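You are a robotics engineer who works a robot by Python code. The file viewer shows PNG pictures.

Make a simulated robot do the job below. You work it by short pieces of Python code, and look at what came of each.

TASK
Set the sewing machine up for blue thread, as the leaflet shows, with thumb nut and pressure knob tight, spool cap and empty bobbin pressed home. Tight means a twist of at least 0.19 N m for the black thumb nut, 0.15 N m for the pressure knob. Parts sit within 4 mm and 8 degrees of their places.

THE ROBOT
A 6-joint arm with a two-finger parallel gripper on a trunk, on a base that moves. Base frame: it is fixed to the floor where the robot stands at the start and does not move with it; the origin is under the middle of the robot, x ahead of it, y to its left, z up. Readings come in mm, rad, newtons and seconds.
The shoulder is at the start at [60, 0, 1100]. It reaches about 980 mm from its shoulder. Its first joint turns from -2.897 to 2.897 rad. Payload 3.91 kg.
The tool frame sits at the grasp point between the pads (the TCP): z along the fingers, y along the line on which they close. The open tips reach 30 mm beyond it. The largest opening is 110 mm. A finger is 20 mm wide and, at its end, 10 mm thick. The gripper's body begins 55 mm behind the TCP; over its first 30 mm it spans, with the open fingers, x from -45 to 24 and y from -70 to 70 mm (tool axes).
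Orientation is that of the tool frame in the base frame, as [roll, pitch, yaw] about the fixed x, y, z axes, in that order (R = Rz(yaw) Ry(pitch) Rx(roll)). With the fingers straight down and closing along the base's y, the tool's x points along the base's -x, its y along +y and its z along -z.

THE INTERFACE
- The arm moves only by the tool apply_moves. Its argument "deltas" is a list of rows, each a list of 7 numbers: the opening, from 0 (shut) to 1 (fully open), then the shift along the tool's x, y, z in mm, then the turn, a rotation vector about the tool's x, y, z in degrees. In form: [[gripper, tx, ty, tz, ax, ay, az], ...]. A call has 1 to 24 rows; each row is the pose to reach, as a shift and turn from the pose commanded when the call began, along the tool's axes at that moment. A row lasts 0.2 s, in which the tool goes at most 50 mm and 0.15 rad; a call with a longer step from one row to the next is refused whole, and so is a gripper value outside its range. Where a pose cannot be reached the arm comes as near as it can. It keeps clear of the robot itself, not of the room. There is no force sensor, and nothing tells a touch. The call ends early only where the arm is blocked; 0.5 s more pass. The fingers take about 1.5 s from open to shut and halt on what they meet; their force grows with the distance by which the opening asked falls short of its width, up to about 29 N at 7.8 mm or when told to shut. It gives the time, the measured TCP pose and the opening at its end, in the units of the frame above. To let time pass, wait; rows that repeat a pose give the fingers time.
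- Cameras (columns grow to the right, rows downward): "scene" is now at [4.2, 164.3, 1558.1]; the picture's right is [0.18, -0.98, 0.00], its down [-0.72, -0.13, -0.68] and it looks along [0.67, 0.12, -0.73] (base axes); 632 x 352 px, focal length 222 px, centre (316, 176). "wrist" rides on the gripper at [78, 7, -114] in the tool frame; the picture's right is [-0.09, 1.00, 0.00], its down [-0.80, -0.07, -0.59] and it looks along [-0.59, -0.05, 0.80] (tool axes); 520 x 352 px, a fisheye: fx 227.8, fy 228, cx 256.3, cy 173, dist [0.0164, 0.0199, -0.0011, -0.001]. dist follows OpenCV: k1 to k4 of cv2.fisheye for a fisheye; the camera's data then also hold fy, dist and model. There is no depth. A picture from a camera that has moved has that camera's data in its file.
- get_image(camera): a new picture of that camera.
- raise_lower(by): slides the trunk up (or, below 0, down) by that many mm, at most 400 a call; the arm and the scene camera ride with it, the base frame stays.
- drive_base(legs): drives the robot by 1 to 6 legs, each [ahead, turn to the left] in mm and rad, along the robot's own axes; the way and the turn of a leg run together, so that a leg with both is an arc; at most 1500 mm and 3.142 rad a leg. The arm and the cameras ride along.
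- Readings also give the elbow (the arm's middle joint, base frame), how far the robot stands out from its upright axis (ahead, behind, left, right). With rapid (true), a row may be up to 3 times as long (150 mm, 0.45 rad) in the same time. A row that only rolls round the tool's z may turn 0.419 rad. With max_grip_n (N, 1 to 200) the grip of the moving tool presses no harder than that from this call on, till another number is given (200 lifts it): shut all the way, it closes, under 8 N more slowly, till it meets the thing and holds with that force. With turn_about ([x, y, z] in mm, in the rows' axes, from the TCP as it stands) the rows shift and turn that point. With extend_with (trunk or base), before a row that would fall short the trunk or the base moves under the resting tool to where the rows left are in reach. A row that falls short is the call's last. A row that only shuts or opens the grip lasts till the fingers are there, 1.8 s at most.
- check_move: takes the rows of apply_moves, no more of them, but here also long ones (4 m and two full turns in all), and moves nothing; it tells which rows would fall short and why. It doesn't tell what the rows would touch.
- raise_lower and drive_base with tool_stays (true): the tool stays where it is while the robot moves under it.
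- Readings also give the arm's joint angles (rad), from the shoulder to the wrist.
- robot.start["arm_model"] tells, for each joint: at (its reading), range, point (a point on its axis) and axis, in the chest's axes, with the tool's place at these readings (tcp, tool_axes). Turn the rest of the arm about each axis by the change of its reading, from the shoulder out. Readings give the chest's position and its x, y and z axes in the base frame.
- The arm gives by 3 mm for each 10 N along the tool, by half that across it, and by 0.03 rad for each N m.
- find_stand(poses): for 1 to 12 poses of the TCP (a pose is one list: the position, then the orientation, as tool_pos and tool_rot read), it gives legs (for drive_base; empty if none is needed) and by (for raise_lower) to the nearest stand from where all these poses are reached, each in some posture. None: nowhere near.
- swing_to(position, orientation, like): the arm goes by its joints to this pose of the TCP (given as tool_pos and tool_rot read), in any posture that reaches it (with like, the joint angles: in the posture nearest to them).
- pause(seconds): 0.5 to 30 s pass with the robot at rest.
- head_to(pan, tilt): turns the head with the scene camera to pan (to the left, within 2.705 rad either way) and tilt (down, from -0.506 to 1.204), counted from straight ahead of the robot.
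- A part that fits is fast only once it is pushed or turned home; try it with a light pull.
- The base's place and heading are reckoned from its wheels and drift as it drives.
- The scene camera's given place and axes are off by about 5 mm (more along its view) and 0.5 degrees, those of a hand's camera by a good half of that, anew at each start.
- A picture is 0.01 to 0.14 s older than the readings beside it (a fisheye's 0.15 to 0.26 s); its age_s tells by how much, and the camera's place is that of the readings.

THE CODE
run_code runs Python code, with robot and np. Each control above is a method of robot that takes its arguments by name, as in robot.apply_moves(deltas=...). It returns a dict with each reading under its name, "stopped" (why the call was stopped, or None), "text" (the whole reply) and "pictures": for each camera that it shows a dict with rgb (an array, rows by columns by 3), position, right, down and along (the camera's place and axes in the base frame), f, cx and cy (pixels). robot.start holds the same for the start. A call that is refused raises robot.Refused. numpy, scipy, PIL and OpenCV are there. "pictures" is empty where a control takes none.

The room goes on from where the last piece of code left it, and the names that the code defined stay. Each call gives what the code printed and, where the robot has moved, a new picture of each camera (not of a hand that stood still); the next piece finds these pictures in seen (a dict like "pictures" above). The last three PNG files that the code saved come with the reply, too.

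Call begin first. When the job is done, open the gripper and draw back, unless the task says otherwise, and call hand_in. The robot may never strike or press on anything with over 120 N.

Request:
begin()

```text
The code runs in /workdir/runs/start0.
t: 0.0
tool_pos: [393.2, -287.5, 1153.7]
tool_rot: [3.14, 0.0, -3.142]
width: 109.9
joint angles: [0.71, 0.136, 0.0, 1.901, 0.0, 1.105, -0.71]
elbow: [129.9, -59.2, 1490.3]
trunk travel left (down, up): [-525.0, 85.0]
robot x, y, heading: [0.5, 2.7, 0.003]
stands out: [450.0, 260.0, 263.0, 356.0]
chest position: [-0.3, -0.8, 1100.2]
chest axes: [[1.0, 0.0, -0.0001], [0.0, 1.0, 0.0], [0.0001, 0.0, 1.0]]
head pan, tilt: [0.176, 0.826]
at 0 s; pictures: scene, wrist
```

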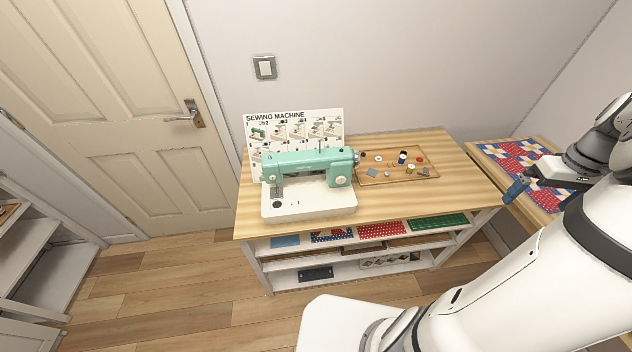

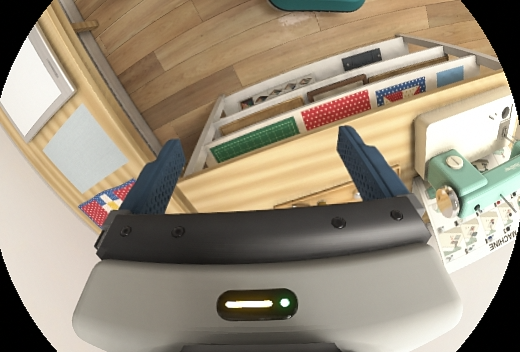

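```python
import numpy as np, cv2, os
from PIL import Image
print(robot.start.keys())
for k,v in robot.start.items():
    if k!='pictures': print(k, v)
for c,p in robot.start['pictures'].items():
    print(c, {k:(v if k!='rgb' else v.shape) for k,v in p.items()})
im=robot.start['pictures']['scene']['rgb']
Image.fromarray(im[90:250,220:460]).resize((1440,960),Image.LANCZOS).save('a.png')
print(os.getcwd(), os.listdir('.'))
```

```text
dict_keys(['stopped', 'text', 't', 'tool_pos', 'tool_rot', 'width', 'joint angles', 'elbow', 'trunk travel left (down, up)', 'robot x, y, heading', 'stands out', 'chest position', 'chest axes', 'head pan, tilt', 'pictures', 'arm_model'])
stopped None
text t: 0.0
tool_pos: [393.2, -287.5, 1153.7]
tool_rot: [3.14, 0.0, -3.142]
width: 109.9
joint angles: [0.71, 0.136, 0.0, 1.901, 0.0, 1.105, -0.71]
elbow: [129.9, -59.2, 1490.3]
trunk travel left (down, up): [-525.0, 85.0]
robot x, y, heading: [0.5, 2.7, 0.003]
stands out: [450.0, 260.0, 263.0, 356.0]
chest position: [-0.3, -0.8, 1100.2]
chest axes: [[1.0, 0.0, -0.0001], [0.0, 1.0, 0.0], [0.0001, 0.0, 1.0]]
head pan, tilt: [0.176, 0.826]
t 0.0
tool_pos [393.2, -287.5, 1153.7]
tool_rot [3.14, 0.0, -3.142]
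width 109.9
joint angles [0.71, 0.136, 0.0, 1.901, 0.0, 1.105, -0.71]
elbow [129.9, -59.2, 1490.3]
trunk travel left (down, up) [-525.0, 85.0]
robot x, y, heading [0.5, 2.7, 0.003]
stands out [450.0, 260.0, 263.0, 356.0]
chest position [-0.3, -0.8, 1100.2]
chest axes [[1.0, 0.0, -0.0001], [0.0, 1.0, 0.0], [0.0001, 0.0, 1.0]]
head pan, tilt [0.176, 0.826]
arm_model {'at': [0.70948, 0.13579, 0.0, 1.90119, -0.00017, 1.10479, -0.70948], 'range': [[-2.86234, 2.86234], [-1.46608, 2.05949], [0.0, 0.0], [0.03491, 2.56563], [-2.86234, 2.86234], [-2.00713, 2.00713], [-3.00197, 3.00197]], 'point': [[59.9, 0.0, -159.8], [59.9, 0.0, 0.2], [72.2, -10.6, 119.1], [129.4, -59.7, 391.4], [222.5, -139.6, 371.9], [393.1, -286.1, 258.9], [393.1, -286.1, 188.9]], 'axis': [[0.0001, 0.0, -1.0], [0.6515, 0.7587, 0.0], [0.0, 0.0, 0.0], [0.6515, 0.7587, 0.0], [0.6778, -0.582, -0.4493], [0.6514, 0.7587, -0.0001], [0.0, -0.0001, -1.0]], 'slides': [False, False, False, False, False, False, False], 'tcp': [393.1, -286.1, 53.9], 'tool_axes': [[-1.0, 0.0, 0.0], [0.0, 1.0, -0.0001], [0.0, -0.0001, -1.0]]}
scene {'position': array([   4.2,  164.3, 1558.1]), 'right': array([ 0.1751, -0.9846,  0.    ]), 'down': array([-0.7233, -0.1286, -0.6785]), 'along': array([ 0.668 ,  0.1188, -0.7346]), 'f': 222.0, 'cx': 316.0, 'cy': 176.0, 'age_s': 0.027, 'rgb': (352, 632, 3)}
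wrist {'position': array([ 315.1, -280.8, 1268.5]), 'right': array([8.87e-02, 9.96e-01, 7.00e-04]), 'down': array([ 0.8006, -0.0717,  0.595 ]), 'along': array([ 0.5927, -0.0521, -0.8038]), 'f': 227.8, 'cx': 256.3, 'cy': 173.0, 'fy': 228.0, 'dist': array([ 0.0164,  0.0199, -0.0011, -0.001 ]), 'model': 'fisheye', 'age_s': 0.229, 'rgb': (352, 520, 3)}
/workdir/runs/start0 ['now.json', '.link', '.new', 'a.png', '.mark', '.shown', 'printed.txt', 'pics']
at 0 s; pictures: a.png
```

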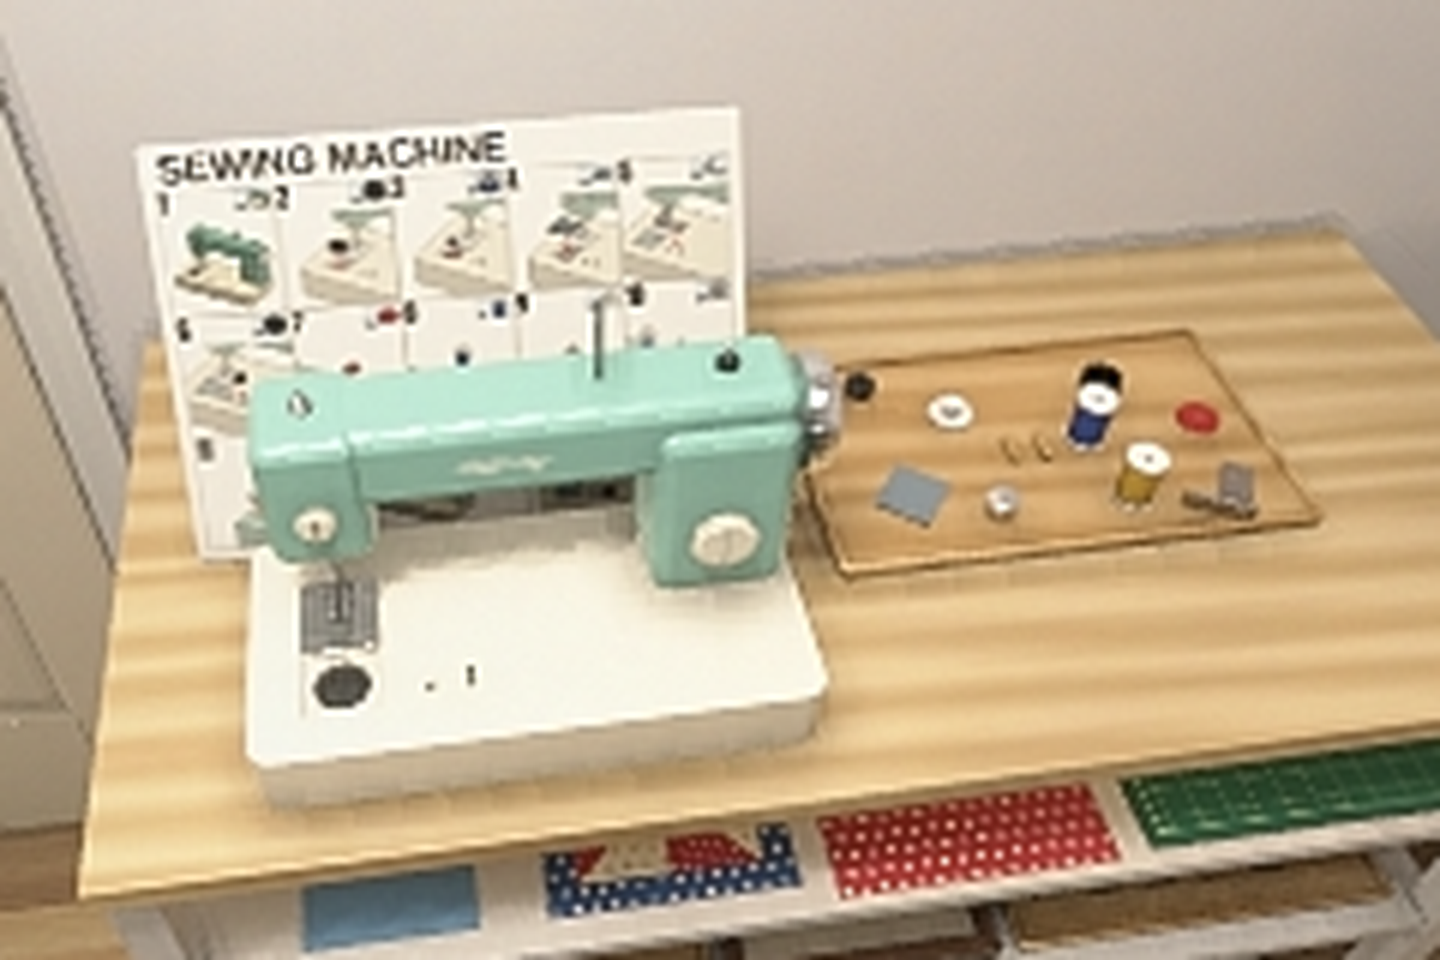

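```python
helper = r'''
import numpy as np, cv2, os, time, pickle
from PIL import Image, ImageDraw
from scipy.spatial.transform import Rotation as Rot, Slerp
np.set_printoptions(precision=2, suppress=True, linewidth=150)
def camR(p): 
    M=np.array([p['right'],p['down'],p['along']],float).T
    U,_,Vt=np.linalg.svd(M); return U@Vt
def ray(p,u,v):
    if p.get('model')=='fisheye':
        x=(u-p['cx'])/p['f']; y=(v-p['cy'])/p['fy']; td=np.hypot(x,y); k=p['dist']; t=td
        for _ in range(20):
            t=td/(1+k[0]*t**2+k[1]*t**4+k[2]*t**6+k[3]*t**8)
        s=np.sin(t)/max(td,1e-9); d=np.array([x*s,y*s,np.cos(t)])
    else:
        d=np.array([(u-p['cx'])/p['f'],(v-p['cy'])/p['f'],1.]); d/=np.linalg.norm(d)
    return np.array(p['position'],float), camR(p)@d
def proj(p,P):
    P=np.asarray(P,float); q=(P-np.array(p['position']))@camR(p)
    if p.get('model')=='fisheye':
        r=np.hypot(q[...,0],q[...,1]); t=np.arctan2(r,q[...,2]); k=p['dist']
        td=t*(1+k[0]*t**2+k[1]*t**4+k[2]*t**6+k[3]*t**8); s=td/np.maximum(r,1e-9)
        return np.stack([p['cx']+p['f']*q[...,0]*s,p['cy']+p['fy']*q[...,1]*s],-1)
    return np.stack([p['cx']+p['f']*q[...,0]/q[...,2],p['cy']+p['f']*q[...,1]/q[...,2]],-1)
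def onz(p,u,v,z):
    o,d=ray(p,u,v); return o+d*(z-o[2])/d[2]
def tri(obs):
    A=np.zeros((3,3)); b=np.zeros(3)
    for p,u,v in obs:
        o,d=ray(p,u,v); M=np.eye(3)-np.outer(d,d); A+=M; b+=M@o
    X=np.linalg.solve(A,b)
    return X,[np.round(proj(p,X)-[u,v],1).tolist() for p,u,v in obs]
def crop(p,box,scale,name,grid=0):
    im=p['rgb'] if isinstance(p,dict) else p
    x0,y0,x1,y1=box
    I=Image.fromarray(im).crop((x0,y0,x1,y1)).resize((int((x1-x0)*scale),int((y1-y0)*scale)),Image.BICUBIC)
    if grid:
        d=ImageDraw.Draw(I)
        for x in range((x0//grid+1)*grid,x1,grid):
            X=(x-x0+.5)*scale; d.line([X,0,X,8],fill=(255,0,0)); d.text((X+2,8),str(x),fill=(255,0,0))
            for y in range((y0//grid+1)*grid,y1,grid):
                Y=(y-y0+.5)*scale; d.line([X-2,Y,X+2,Y],fill=(255,0,255)); d.line([X,Y-2,X,Y+2],fill=(255,0,255))
        for y in range((y0//grid+1)*grid,y1,grid):
            Y=(y-y0+.5)*scale; d.line([0,Y,8,Y],fill=(255,0,0)); d.text((10,Y-4),str(y),fill=(255,0,0))
    if name: I.save(name)
    return I
def virt(p,target,fov=40,size=(1000,750),up=(0,0,1),name=None):
    # virtual pinhole view from camera p toward target
    o=np.array(p['position'],float); a=np.array(target,float)-o; a/=np.linalg.norm(a)
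    r=np.cross(a,up); r/=np.linalg.norm(r); d=np.cross(a,r)
    W,H=size; f=W/2/np.tan(np.radians(fov/2))
    uu,vv=np.meshgrid(np.arange(W)-W/2,np.arange(H)-H/2)
    P=o+a*f+uu[...,None]*r+vv[...,None]*d
    m=proj(p,P).astype(np.float32)
    im=cv2.remap(p['rgb'],m[...,0],m[...,1],cv2.INTER_CUBIC)
    if name: Image.fromarray(im).save(name)
    return dict(position=o,right=r,down=d,along=a,f=f,cx=W/2,cy=H/2,rgb=im)
def ortho(p,z,xr,yr,s=4,name=None,grid=10):
    # top view on plane z: picture up = +x, right = -y
    xs=np.arange(xr[1],xr[0],-1/s); ys=np.arange(yr[1],yr[0],-1/s)
    Y,X=np.meshgrid(ys,xs); P=np.stack([X,Y,np.full_like(X,z)],-1)
    m=proj(p,P).astype(np.float32)
    I=Image.fromarray(cv2.remap(p['rgb'],m[...,0],m[...,1],cv2.INTER_CUBIC))
    if grid:
        d=ImageDraw.Draw(I)
        gx=[x for x in range(int(np.ceil(xr[0]/grid))*grid,int(xr[1])+1,grid)]; gy=[y for y in range(int(np.ceil(yr[0]/grid))*grid,int(yr[1])+1,grid)]
        for x in gx:
            d.text((2,(xr[1]-x)*s-5),str(x),fill=(255,0,0))
            for y in gy:
                U=(yr[1]-y)*s; V=(xr[1]-x)*s; d.line([U-2,V,U+2,V],fill=(255,0,255)); d.line([U,V-2,U,V+2],fill=(255,0,255))
        for y in gy: d.text(((yr[1]-y)*s-8,2),str(y),fill=(255,0,0))
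    if name: I.save(name)
    return I
def rpy2R(r): return Rot.from_euler('xyz',r).as_matrix()
def R2rpy(R): return Rot.from_matrix(R).as_euler('xyz').tolist()
'''
open('helper.py','w').write(helper); exec(helper)
S0=robot.start['pictures']['scene']; W0=robot.start['pictures']['wrist']
crop(W0,(180,40,520,290),4,'a.png',20)
crop(S0,(220,90,520,270),5,'b.png',20)
```

```text
at 0 s; pictures: a.png, b.png
```

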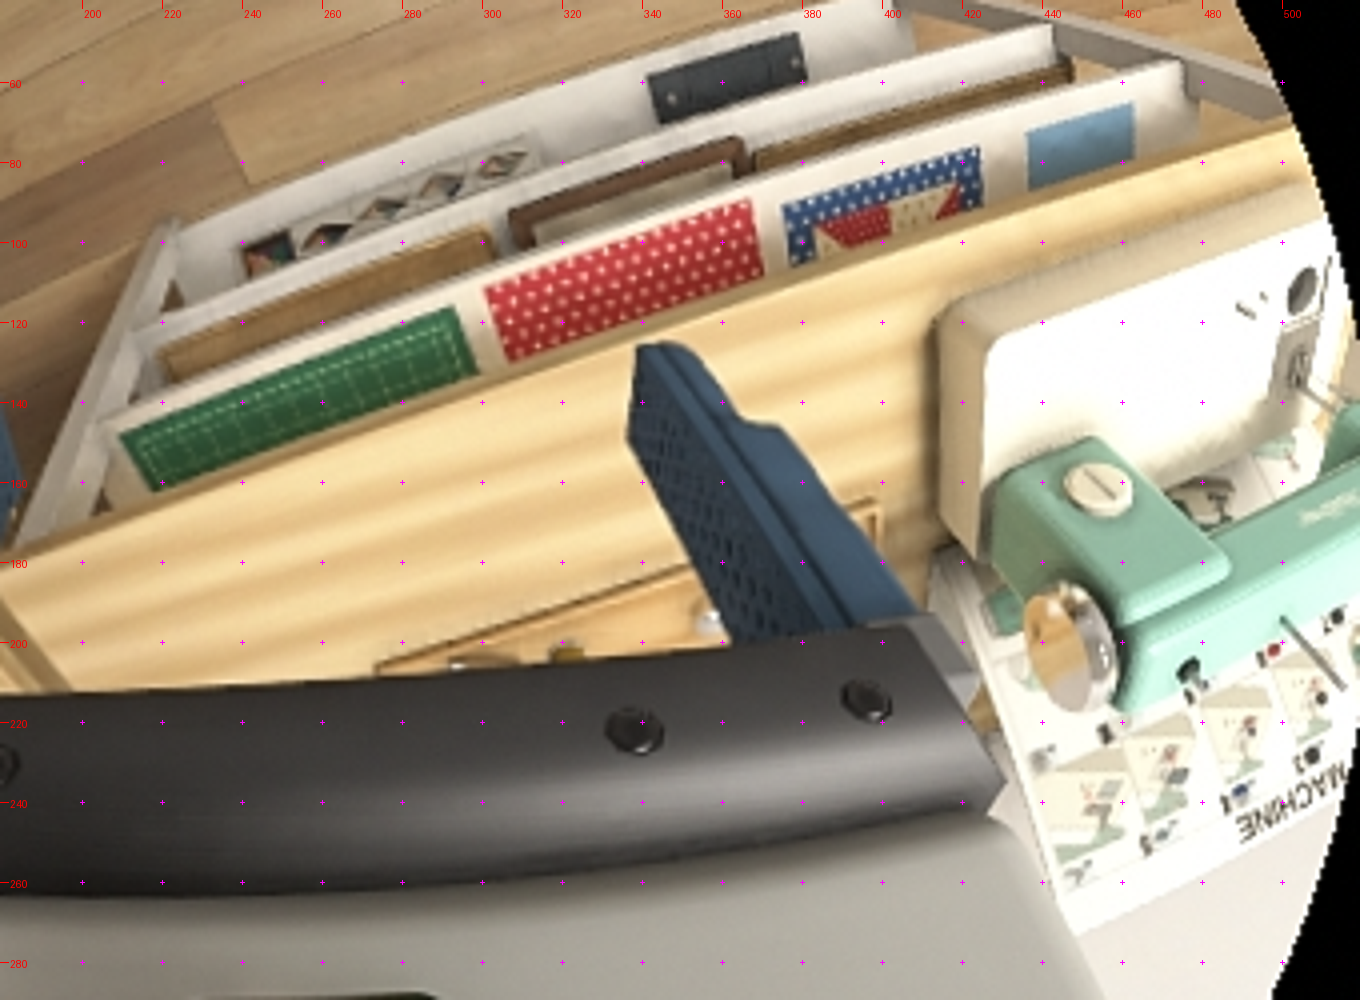

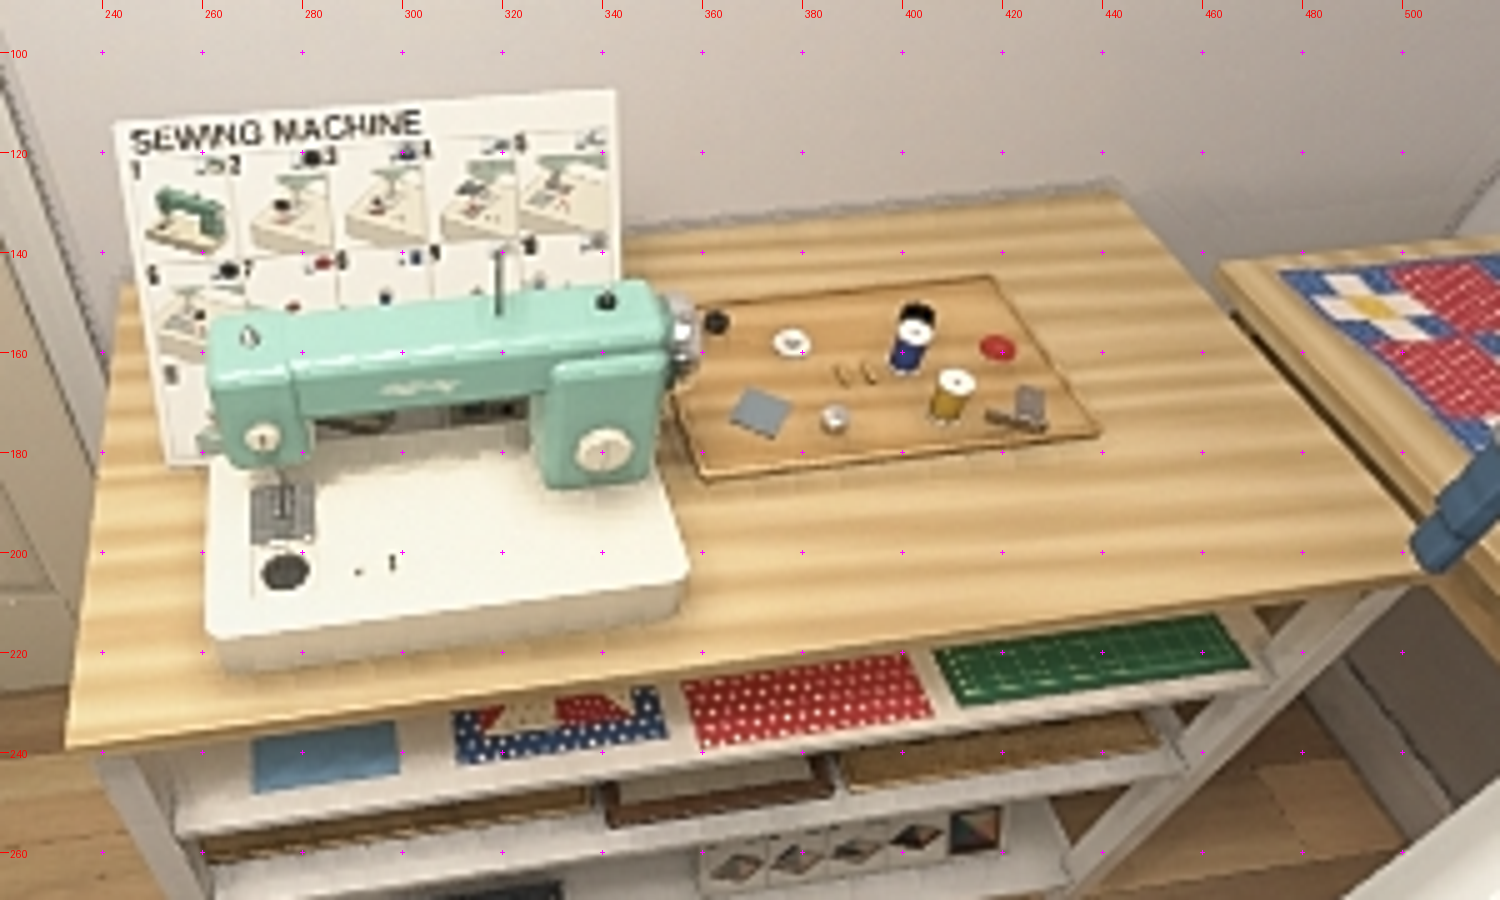

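```python
F={'trayFR':((439.5,176),(273.5,205.5)),'trayFL':((361,185),(399,164.5)),'dial':((340,179.5),(454,161.5)),'well':((276.5,204),(505,112)),
'pinbase':((319.3,152.5),(500,194)),'pintop':((319.3,139.5),(515.5,211)),'winder':((340.7,150),(476.5,207)),'leafTR':((342.5,107.5),(448,272.5)),'stud':((298,203),(493,118))}
for k,(a,b) in F.items(): print(k,*tri([(S0,*a),(W0,*b)]))
```

```text
trayFR [ 779.13 -271.93  808.27] [[-0.1, 1.0], [0.2, 1.5]]
trayFL [655.5   80.79 818.61] [[-0.0, 0.5], [0.2, 0.8]]
dial [583.42 173.08 917.47] [[-0.0, 0.3], [0.1, 0.4]]
well [467.37 400.14 861.37] [[0.0, 0.1], [0.0, 0.1]]
pinbase [ 602.34  258.55 1027.91] [[0.0, -0.1], [-0.0, -0.1]]
pintop [ 602.76  259.33 1085.52] [[-0.0, 0.1], [0.0, 0.1]]
winder [ 629.32  183.96 1028.26] [[0.0, -0.1], [-0.0, -0.2]]
leafTR [ 849.1   202.45 1070.46] [[-0.1, 0.2], [-0.0, 0.3]]
stud [477.27 317.02 879.72] [[-0.0, -0.7], [-0.3, -1.0]]
at 0 s; pictures: none, as the robot has not moved
```

```python
for n,(u,v,z) in {'tabFL':(233,239,805),'tabFR':(505,204,805),'tabBR':(442,128,805),'tabBL':(243.5,147,805),'leafBL':(253,182.5,805),'leafTL':(242.5,114,1070),'leafTR':(342.5,107.5,1070),'bedFL':(261,217,861),'bedFR':(357,205,861),'trayBR':(418,144.5,812),'trayFR':(439.5,176,812),'trayFL':(361,185,812),'knobhole':(269.5,157,1028)}.items(): print(n,onz(S0,u,v,z))
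ortho(S0,805,(300,1200),(-600,700),1,'a.png',100)
r=robot.head_to(pan=0.176,tilt=1.2)
print(r['text'])
```

```text
tabFL [326.91 530.15 805.  ]
tabFR [ 670.66 -511.14  805.  ]
tabBR [1187.49 -363.7   805.  ]
tabBL [826.46 697.24 805.  ]
leafBL [600.25 558.01 805.  ]
leafTL [ 731.29  594.7  1070.  ]
leafTR [ 851.74  202.36 1070.  ]
bedFL [402.27 439.09 861.  ]
bedFR [517.22  96.7  861.  ]
trayBR [ 998.93 -204.24  812.  ]
trayFR [ 781.56 -271.32  812.  ]
trayFL [664.2   80.12 812.  ]
knobhole [ 547.38  427.59 1028.  ]
t: 1.2
tool_pos: [393.2, -287.5, 1153.7]
tool_rot: [3.14, 0.0, -3.142]
width: 109.9
joint angles: [0.71, 0.136, 0.0, 1.901, 0.0, 1.105, -0.71]
elbow: [129.9, -59.2, 1490.3]
trunk travel left (down, up): [-525.0, 85.0]
robot x, y, heading: [0.5, 2.7, 0.003]
stands out: [450.0, 260.0, 263.0, 356.0]
chest position: [-0.3, -0.8, 1100.2]
chest axes: [[1.0, 0.0, -0.0001], [0.0, 1.0, 0.0], [0.0001, 0.0, 1.0]]
head pan, tilt: [0.176, 1.199]
at 1 s; pictures: scene, wrist, a.png
```

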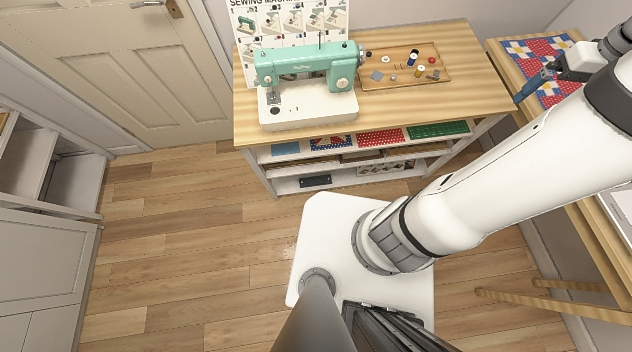

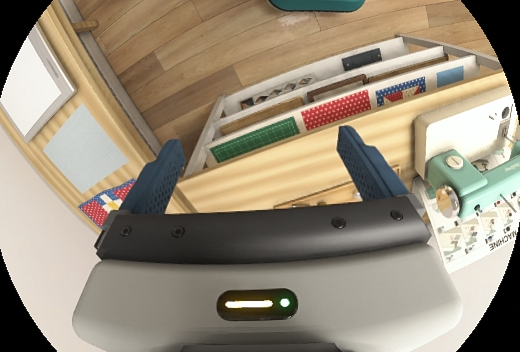

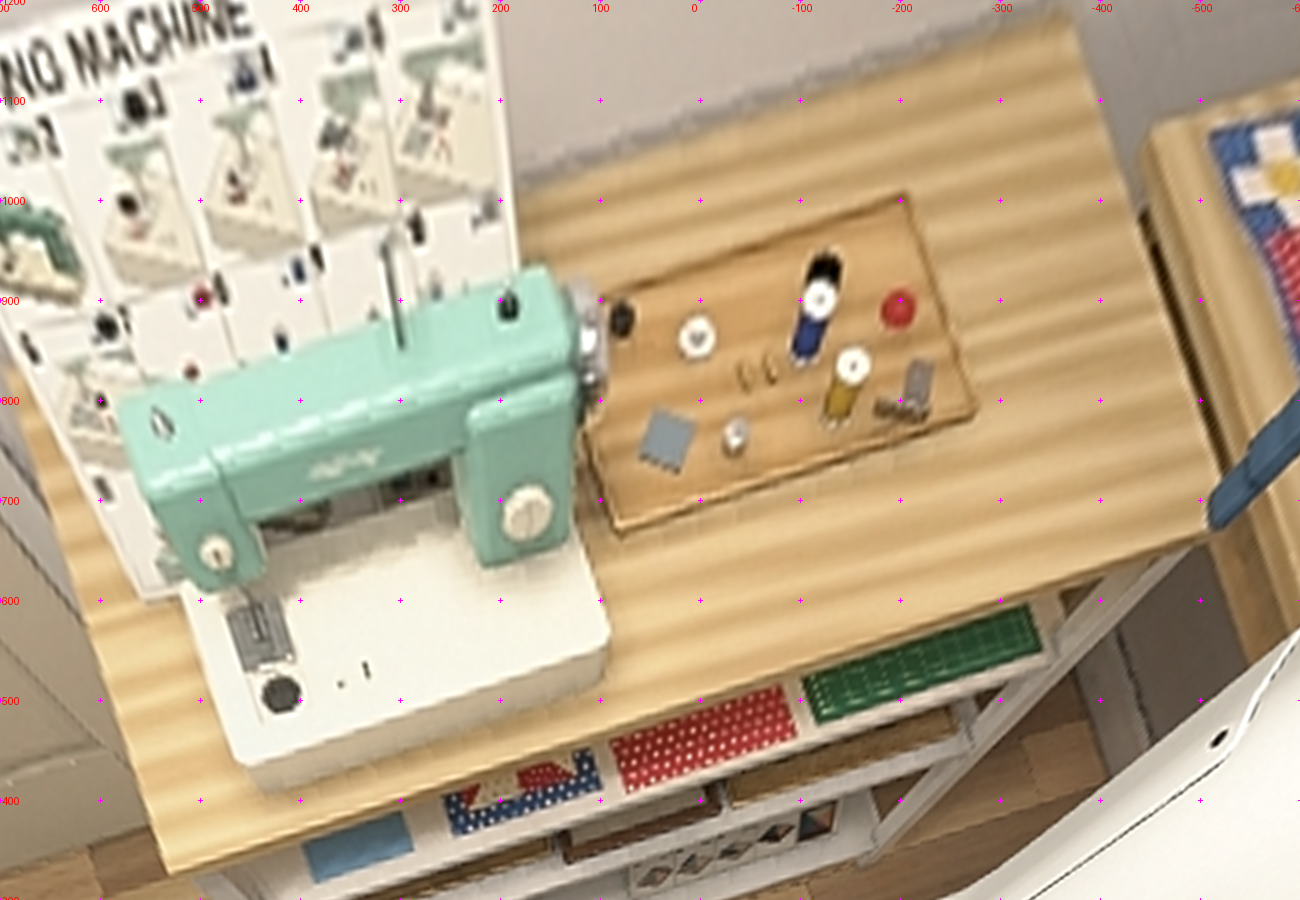

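```python
r=robot.drive_base(legs=[[0,-0.28],[180,0],[0,0.596]])
print(r['text'])
r=robot.head_to(pan=0.0,tilt=0.95)
```

```text
t: 6.2
tool_pos: [643.9, -190.2, 1153.0]
tool_rot: [3.141, -0.001, -2.792]
width: 109.9
joint angles: [0.709, 0.136, 0.0, 1.901, -0.002, 1.107, -0.709]
elbow: [318.4, -69.6, 1493.3]
trunk travel left (down, up): [-525.0, 85.0]
robot x, y, heading: [174.9, -56.2, 0.35]
stands out: [450.0, 260.0, 263.0, 356.0]
chest position: [175.4, -56.0, 1099.6]
chest axes: [[0.9394, 0.3427, 0.0001], [-0.3427, 0.9394, -0.0002], [-0.0002, 0.0001, 1.0]]
head pan, tilt: [0.176, 1.199]
at 7 s; pictures: scene, wrist
```

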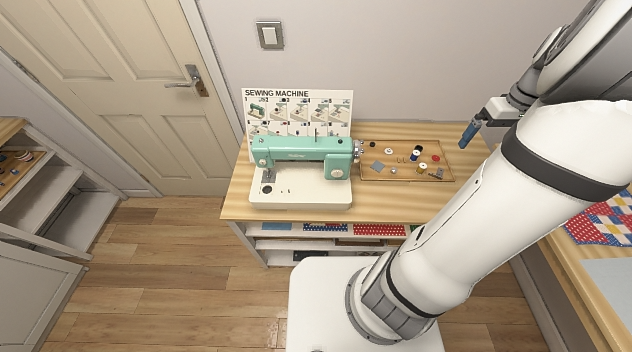

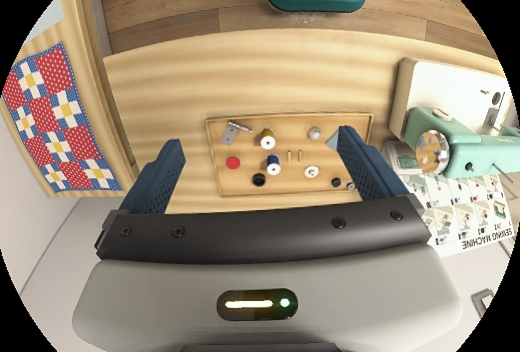

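```python
h2 = r'''
YAW=np.radians(18.3)
RT=Rot.from_euler('z',YAW).as_matrix()   # T -> base
def toT(p):
    q=dict(p)
    for k in ('position','right','down','along'): q[k]=RT.T@np.array(p[k],float)
    return q
ST={}
def upd(r):
    if 'tool_pos' in r:
        ST['p']=RT.T@np.array(r['tool_pos'],float); ST['R']=RT.T@rpy2R(r['tool_rot']); ST['w']=r.get('width'); ST['q']=r.get('joint angles'); ST['r']=r; ST['t']=r.get('t')
    return r
def Rdown(yaw=0,tilt=0,roll=0):
    # yaw 0: camera on the robot's side, closing along b. tilt>0: fingers lean away from camera side (forward). degrees
    return Rot.from_euler('z',yaw,degrees=True).as_matrix()@Rot.from_euler('y',-tilt,degrees=True).as_matrix()@Rot.from_euler('x',roll,degrees=True).as_matrix()@np.diag([-1.,1,-1])
PICS=[]
def snap(cam='wrist'):
    r=robot.get_image(camera=cam); upd(r); p=toT(r['pictures'][cam]); p['tp']=ST['p'].copy(); p['tR']=ST['R'].copy(); p['w']=ST['w']; p['cam']=cam; p['id']=len(PICS); PICS.append(p); return p
def show():
    R=ST['R']; e=Rot.from_matrix(R@np.diag([-1.,1,-1])).as_euler('ZYX',degrees=True)
    print('t',ST['t'],'p',ST['p'],'yaw,tilt,roll',np.array([e[0],-e[1],e[2]]),'w',ST['w'],'q',ST['q'],'stopped',ST['r'].get('stopped'))
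'''
open('h2.py','w').write(h2); exec(h2)
s=snap('scene'); w=snap('wrist'); show()
print(robot.get_image(camera='scene').keys())
ortho(s,805,(400,1100),(-750,500),1.1,'a.png',100)
ortho(w,805,(400,1100),(-750,500),1.1,'b.png',100)
```

```text
Traceback (most recent call last):
  File "code6", line 25, in <module>
    s=snap('scene'); w=snap('wrist'); show()
KeyError: 'p'
at 7 s; pictures: none, as the robot has not moved
```

```python
g=robot.get_image(camera='wrist'); print(g.keys(), g['text'])
upd(r); print(r.keys())
s=snap('scene'); w=snap('wrist'); show()
ortho(s,805,(400,1100),(-750,500),1.1,'a.png',100)
ortho(w,805,(400,1100),(-750,500),1.1,'b.png',100)
```

```text
dict_keys(['stopped', 'text', 'taken', 'pictures']) taken
dict_keys(['stopped', 'text', 't', 'tool_pos', 'tool_rot', 'width', 'joint angles', 'elbow', 'trunk travel left (down, up)', 'robot x, y, heading', 'stands out', 'chest position', 'chest axes', 'head pan, tilt', 'pictures'])
t 7.4 p [ 551.96 -382.66 1152.8 ] yaw,tilt,roll [ 1.73 -0.11  0.03] w 109.9 q [0.709, 0.136, 0.0, 1.901, -0.002, 1.107, -0.709] stopped None
at 7 s; pictures: a.png, b.png
```

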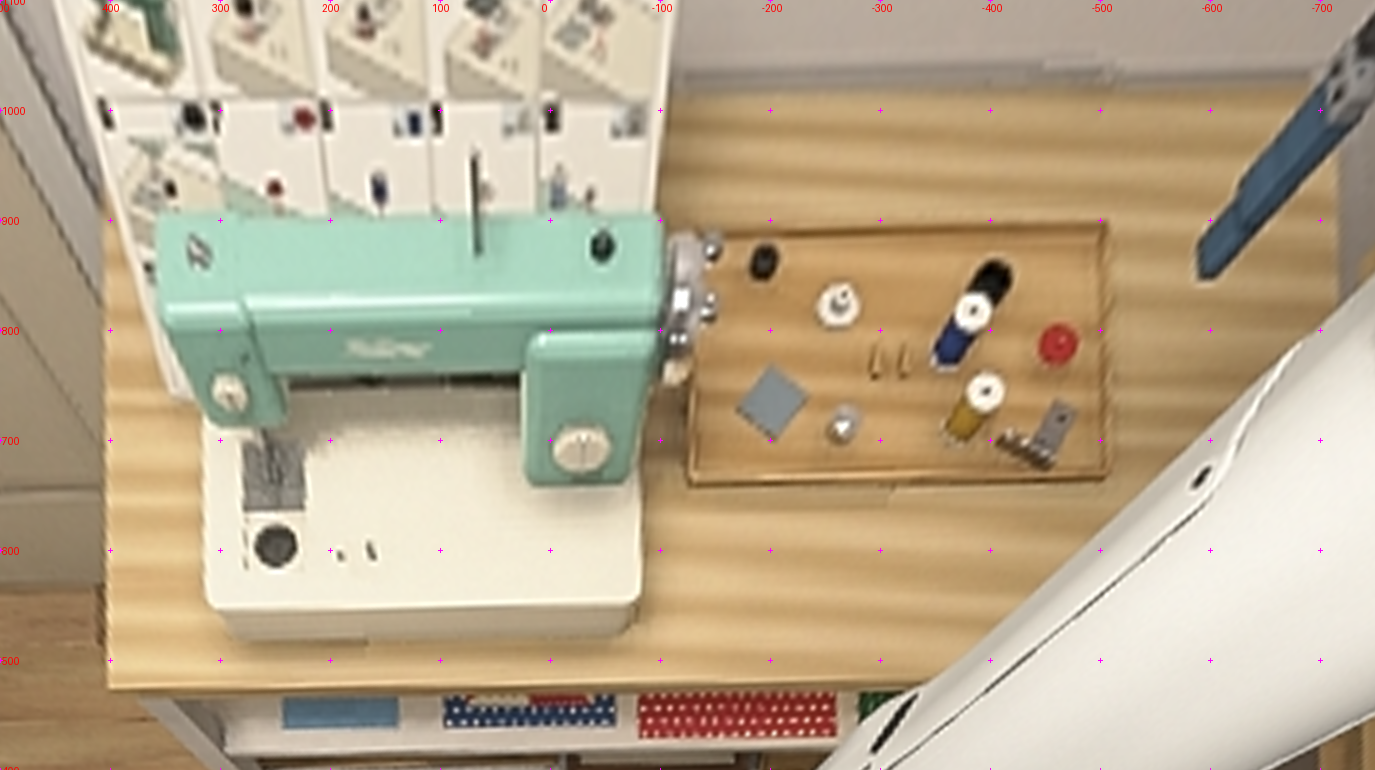

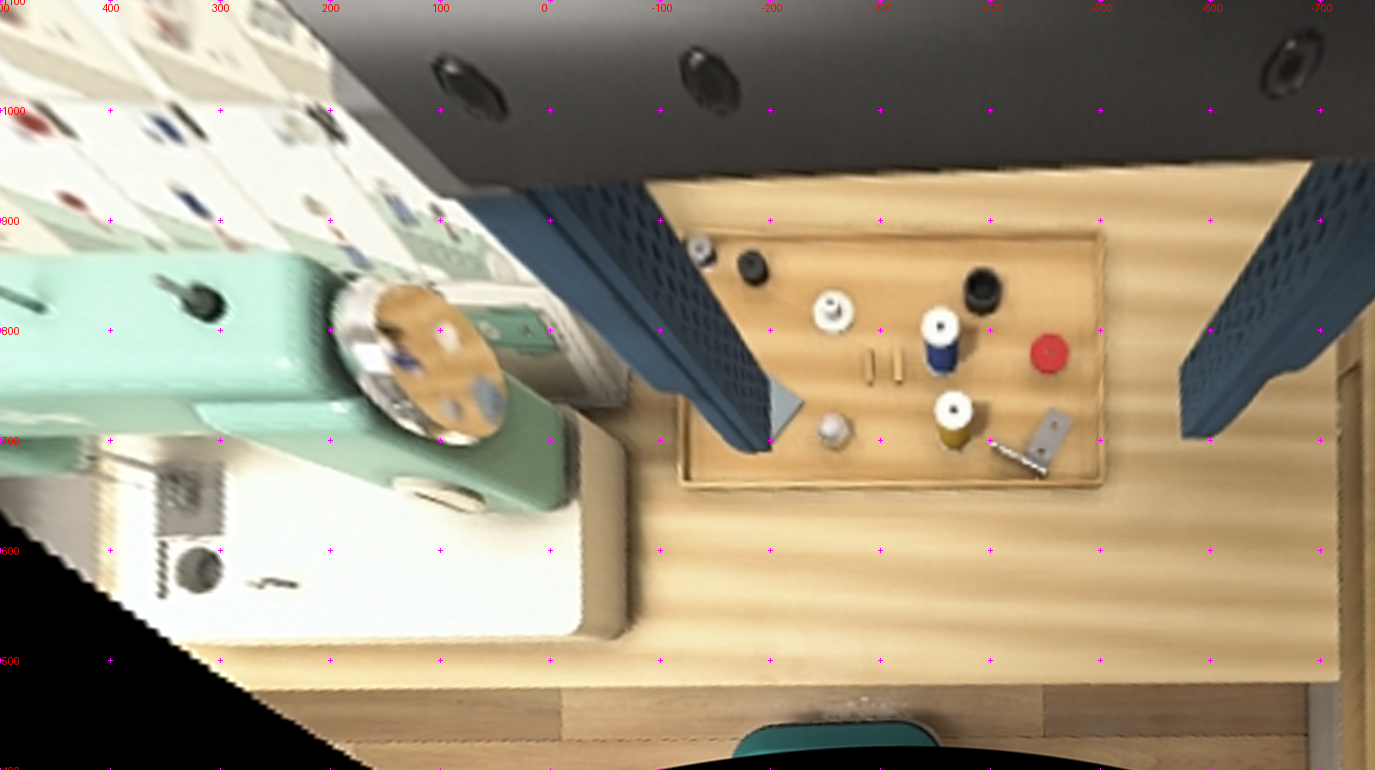

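```python
h3 = r'''
CAMT=np.array([78.,7,-114])
ST.setdefault('g',1.0)
def mkrows(p0,R0,way,g,v=40,w=0.13):
    rows=[]; pa,Ra=p0,R0
    for (pb,Rb) in way:
        pb=np.array(pb,float)
        rv=Rot.from_matrix(Ra.T@Rb).as_rotvec(); ang=np.linalg.norm(rv)
        n=max(1,int(np.ceil(np.linalg.norm(pb-pa)/v)),int(np.ceil(ang/w)))
        for i in range(1,n+1):
            p=pa+(pb-pa)*i/n; R=Ra@Rot.from_rotvec(rv*i/n).as_matrix(); rows.append((p,R))
        pa,Ra=pb,Rb
    return rows
def torows(p0,R0,poses,g):
    return [[float(g)]+(R0.T@(p-p0)).tolist()+np.degrees(Rot.from_matrix(R0.T@R).as_rotvec()).tolist() for p,R in poses]
def path(way,g=None,v=40,w=0.13,base='meas',quiet=False,hold=0,**kw):
    if g is None: g=ST['g']
    p0,R0=(ST['p'],ST['R']) if base=='meas' else (ST['cp'],ST['cR'])
    poses=mkrows(p0,R0,way,g,v,w); poses+= [poses[-1]]*hold
    while poses:
        ch,poses=poses[:24],poses[24:]
        r=robot.apply_moves(deltas=torows(p0,R0,ch,g),**kw); upd(r); ST['g']=g
        p0,R0=ch[-1]; ST['cp'],ST['cR']=p0.copy(),R0.copy()
        if r['stopped']: print('STOPPED',r['stopped']); show(); raise RuntimeError('stopped')
    if not quiet: show()
    return r
def go(p=None,R=None,**kw):
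    b=kw.get('base','meas')
    if p is None: p=ST['p'] if b=='meas' else ST['cp']
    if R is None: R=ST['R'] if b=='meas' else ST['cR']
    return path([(np.array(p,float),R)],**kw)
def rel(d,**kw):
    kw.setdefault('base','cmd'); return go(ST['cp']+np.array(d,float),ST['cR'],**kw)
def grip(mm,n=1,**kw):
    g=float(np.clip(mm/110,0,1)); r=robot.apply_moves(deltas=[[g,0,0,0,0,0,0]]*n,**kw); upd(r); ST['g']=g; print('grip',mm,'->',ST['w'],r['stopped']); return r
def camto(c,R): return np.array(c,float)-R@CAMT
def chk(way,v=400,w=1.0):
    poses=mkrows(ST['p'],ST['R'],way,1,v,w); r=robot.check_move(deltas=torows(ST['p'],ST['R'],poses,ST['g'])); print(r['text']); return r
'''
open('h3.py','w').write(h3); exec(h3)
R=Rdown(0,15); p=camto([630,130,1200],R); print(p)
way=[([600,-250,1200],Rdown(0,5)),([p[0]-30,p[1],1180],R),(p,R)]
chk(way)
path(way)
w=snap(); 
virt(w,[810,130,940],100,(1400,1000),name='a.png')
```

```text
[ 734.85  123.   1110.07]
every row is in reach
t 11.1 p [ 734.12  121.01 1114.6 ] yaw,tilt,roll [ 0.07 14.95 -0.15] w 109.9 q [-0.422, 0.379, 0.0, 1.698, -0.155, 0.836, 0.541] stopped None
at 11 s; pictures: scene, wrist, a.png
```

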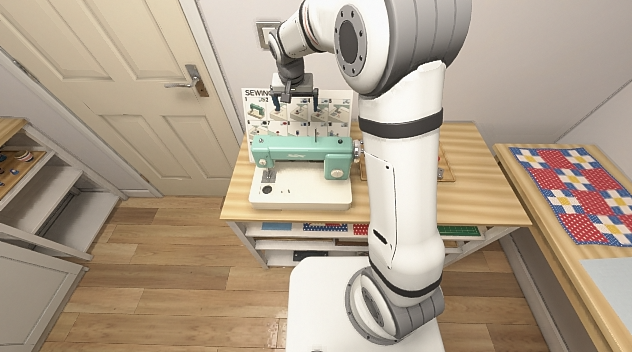

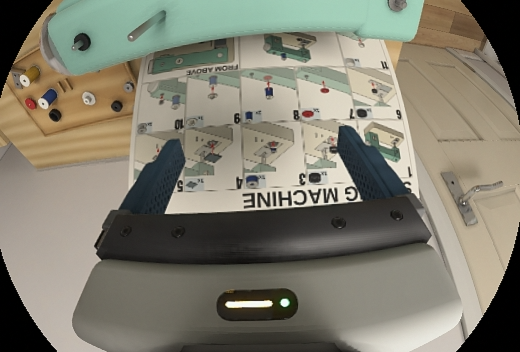

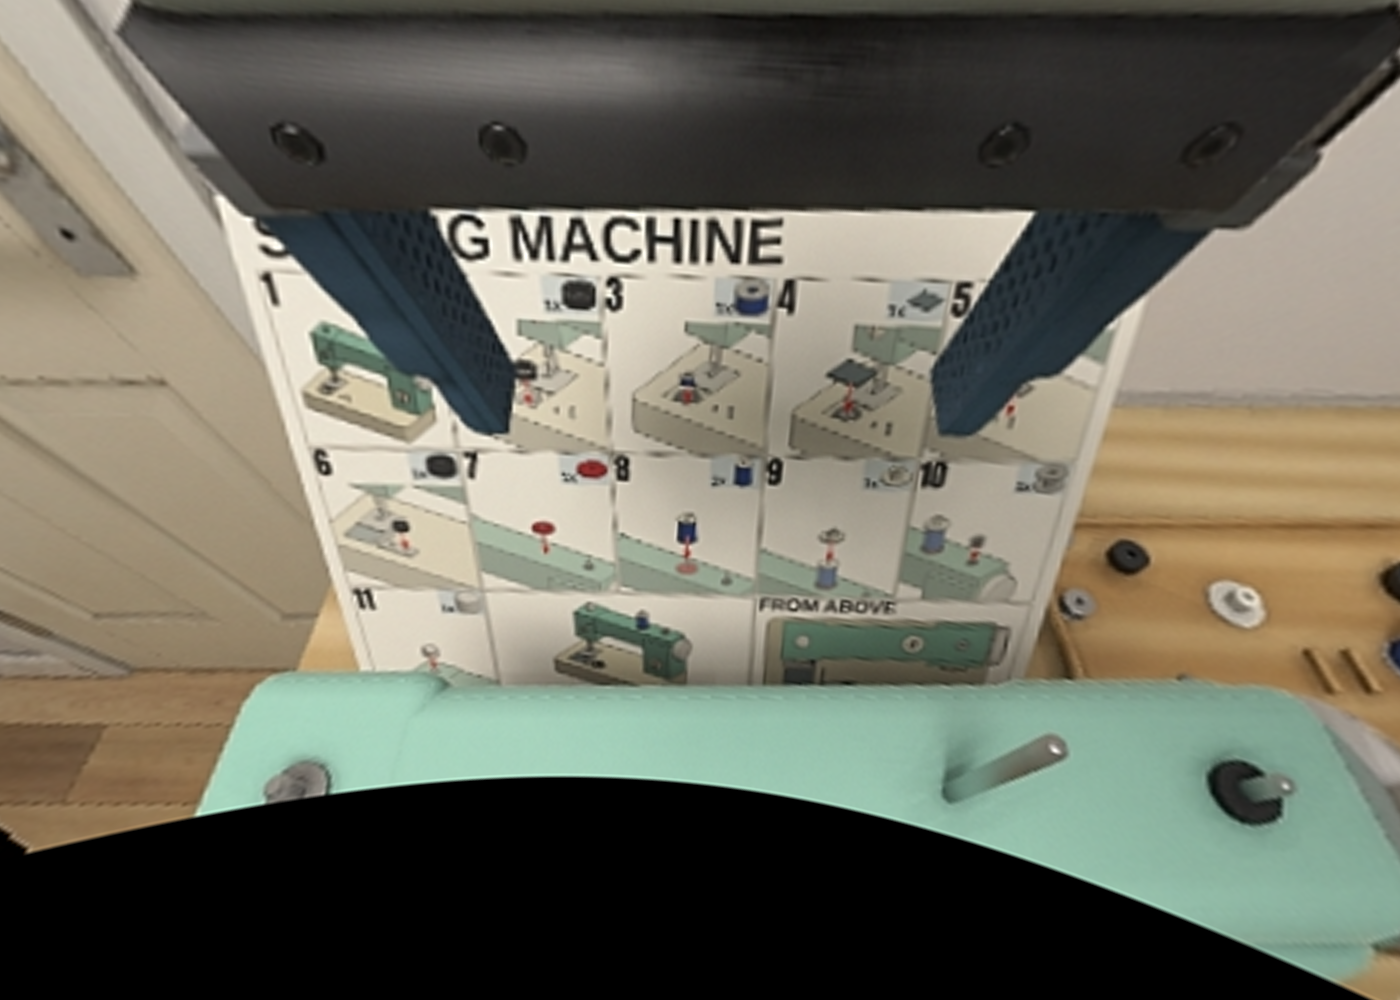

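```python
print(ST['r']['text'])
wA=w
R=Rdown(0,10); p=camto([670,220,1200],R)
go(p,R); wB=snap()
crop(wA,(110,20,430,220),4.5,'a.png',20); crop(wB,(60,20,380,220),4.5,'b.png',20)
```

```text
t: 11.1
tool_pos: [659.0, 345.4, 1114.6]
tool_rot: [-3.139, 0.261, -2.821]
width: 109.9
joint angles: [-0.422, 0.379, 0.0, 1.698, -0.155, 0.836, 0.541]
elbow: [363.1, 91.3, 1459.2]
joints allow a turn about the tool's z of: [2.443, -3.491]
trunk travel left (down, up): [-525.0, 85.0]
robot x, y, heading: [174.9, -56.3, 0.351]
stands out: [620.0, 260.0, 284.0, 263.0]
chest position: [175.6, -56.2, 1099.6]
chest axes: [[0.9392, 0.3433, 0.0], [-0.3433, 0.9392, 0.0], [0.0, -0.0001, 1.0]]
head pan, tilt: [-0.002, 0.951]
t 12.1 p [ 765.75  212.51 1099.  ] yaw,tilt,roll [-0.16  9.85 -0.09] w 109.9 q [-0.52, 0.597, 0.0, 1.372, -0.106, 1.03, 0.602] stopped None
at 12 s; pictures: scene, wrist, a.png, b.png
```

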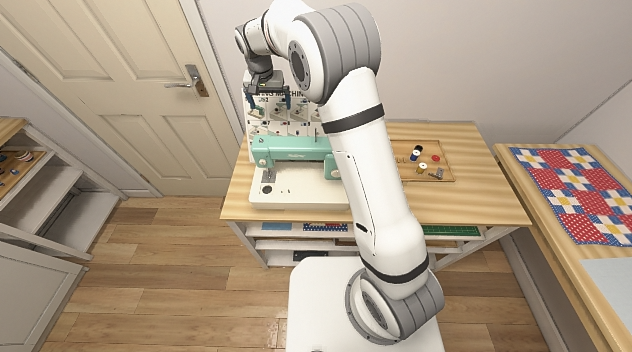

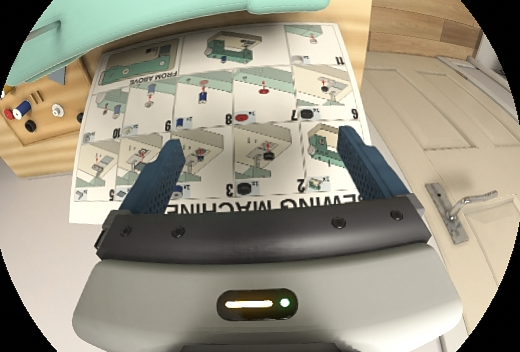

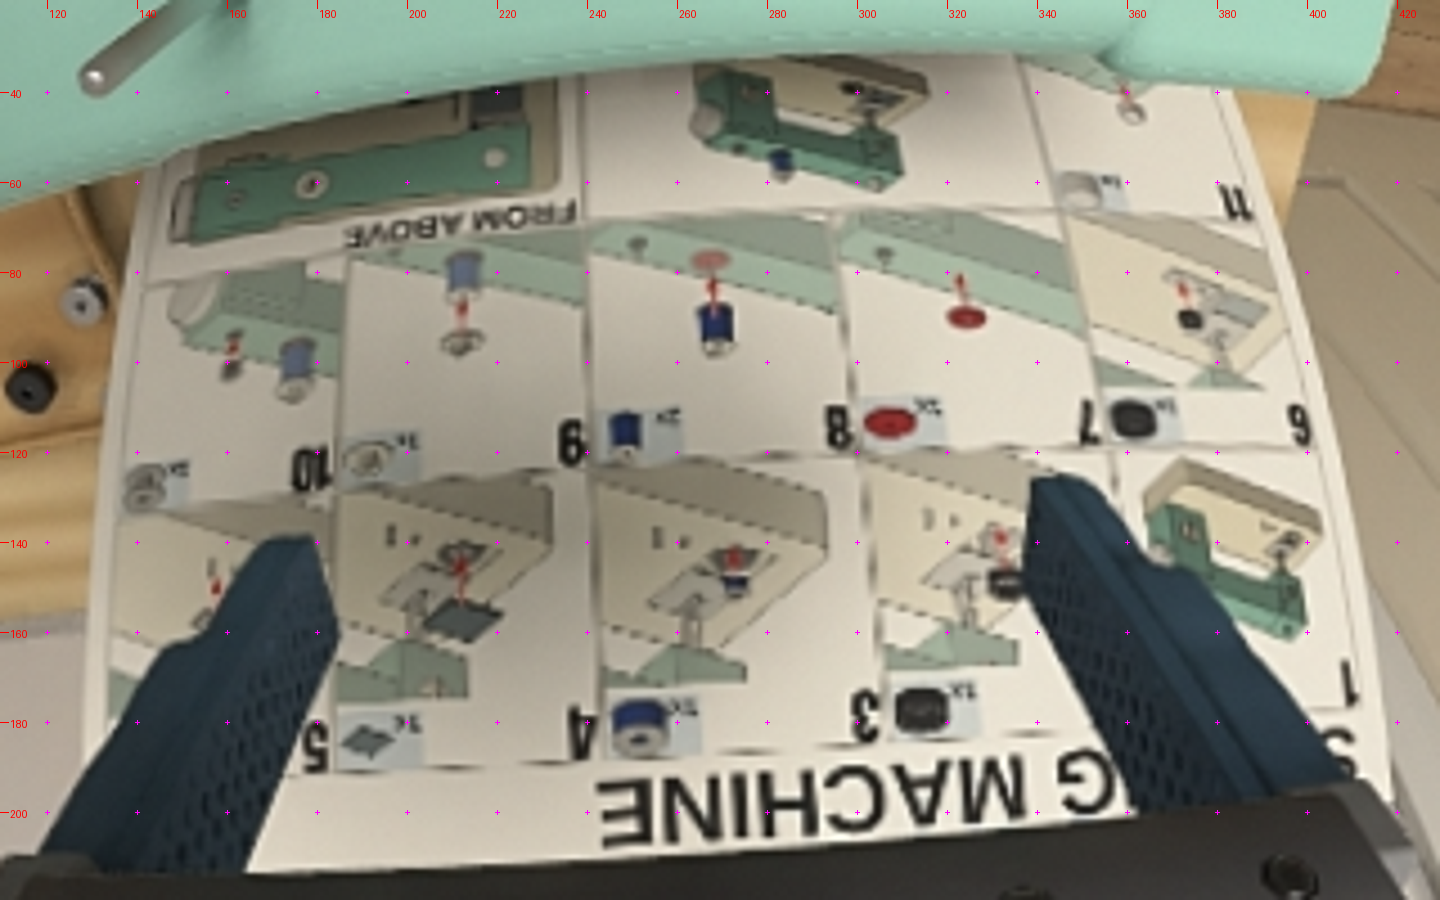

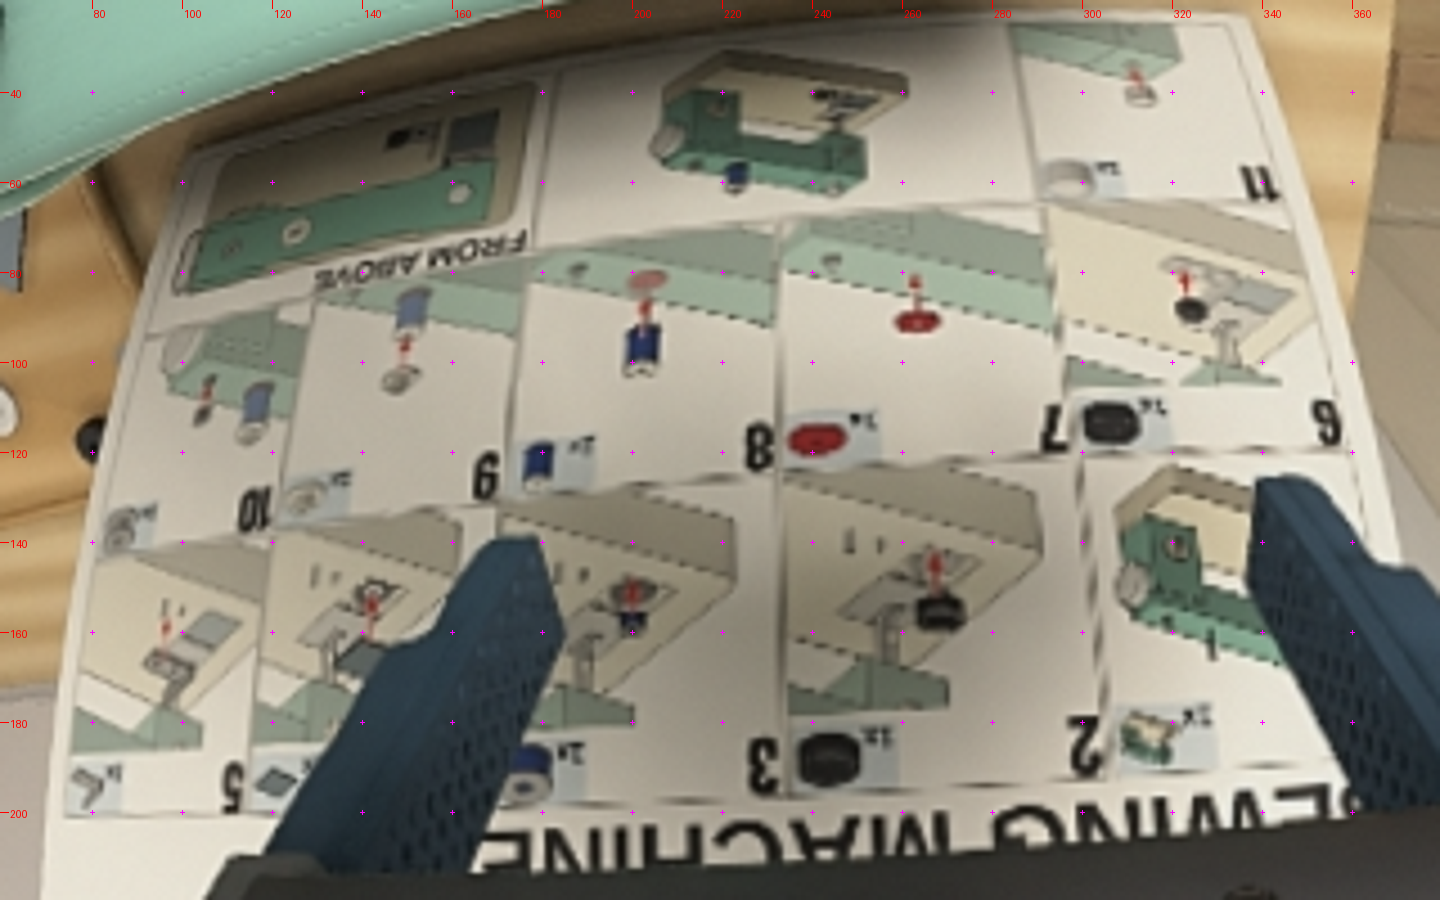

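```python
F=[((307,113),(241,117)),((324,90),(263.5,91)),((361,112.5),(306.5,113.5)),((314.5,177),(243.7,188)),((219.5,54.3),(161.5,62)),((179,60.3),(125,71)),((268.5,92),(202.3,95.5)),((374,90.3),(324,88.3)),((283,55.5),(223,58.5)),((142,127),(86,137))]
X=[]
for a,b in F:
    x,e=tri([(wA,*a),(wB,*b)]); X.append(x); print(x,e)
X=np.array(X); c=X.mean(0); n=np.linalg.svd(X-c)[2][-1]; n*=np.sign(n[2]); print(c,n,(X-c)@n)
LC,LN=c,n
def leaf(p,br,sr,s=4,name=None):
    e1=np.cross([0,0,1],LN); e1/=np.linalg.norm(e1); e2=np.cross(LN,e1)   # e1 right, e2 up
    U,V=np.meshgrid(np.arange(br[0],br[1],1/s),np.arange(sr[1],sr[0],-1/s))
    P=LC+U[...,None]*e1+V[...,None]*e2
    m=proj(p,P).astype(np.float32); im=cv2.remap(p['rgb'],m[...,0],m[...,1],cv2.INTER_CUBIC)
    if name: Image.fromarray(im).save(name)
    return im
leaf(wB,(-230,230),(-130,190),3,'a.png')
r=robot.pause(seconds=0.5); upd(r); show()
```

```text
[826.87 189.84 944.59] [[-0.1, 0.3], [0.1, -0.4]]
[808.95 221.69 910.91] [[0.0, -0.0], [-0.0, 0.0]]
[831.92 276.8  939.67] [[-0.0, 0.1], [0.0, -0.1]]
[ 873.07  189.86 1025.22] [[-0.1, 0.8], [0.1, -1.0]]
[761.74  66.52 854.92] [[0.1, -0.3], [-0.1, 0.3]]
[759.54   0.34 859.98] [[-0.0, 0.2], [0.0, -0.2]]
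[803.45 137.63 917.44] [[0.1, -0.5], [-0.1, 0.5]]
[810.22 307.18 908.95] [[0.0, -0.0], [-0.0, 0.0]]
[771.95 165.63 859.74] [[0.1, -0.2], [-0.0, 0.2]]
[814.47 -53.7  955.74] [[-0.1, 0.8], [0.1, -0.8]]
[806.22 150.18 917.72] [-0.85  0.06  0.52] [-1.12 -1.25 -2.38  1.29 -0.03  0.21  1.41  2.16  0.16 -0.45]
t 12.6 p [ 766.1   212.92 1099.1 ] yaw,tilt,roll [ 0.01  9.85 -0.03] w 109.9 q [-0.52, 0.597, 0.0, 1.372, -0.105, 1.028, 0.6] stopped None
at 13 s; pictures: scene, wrist, a.png
```

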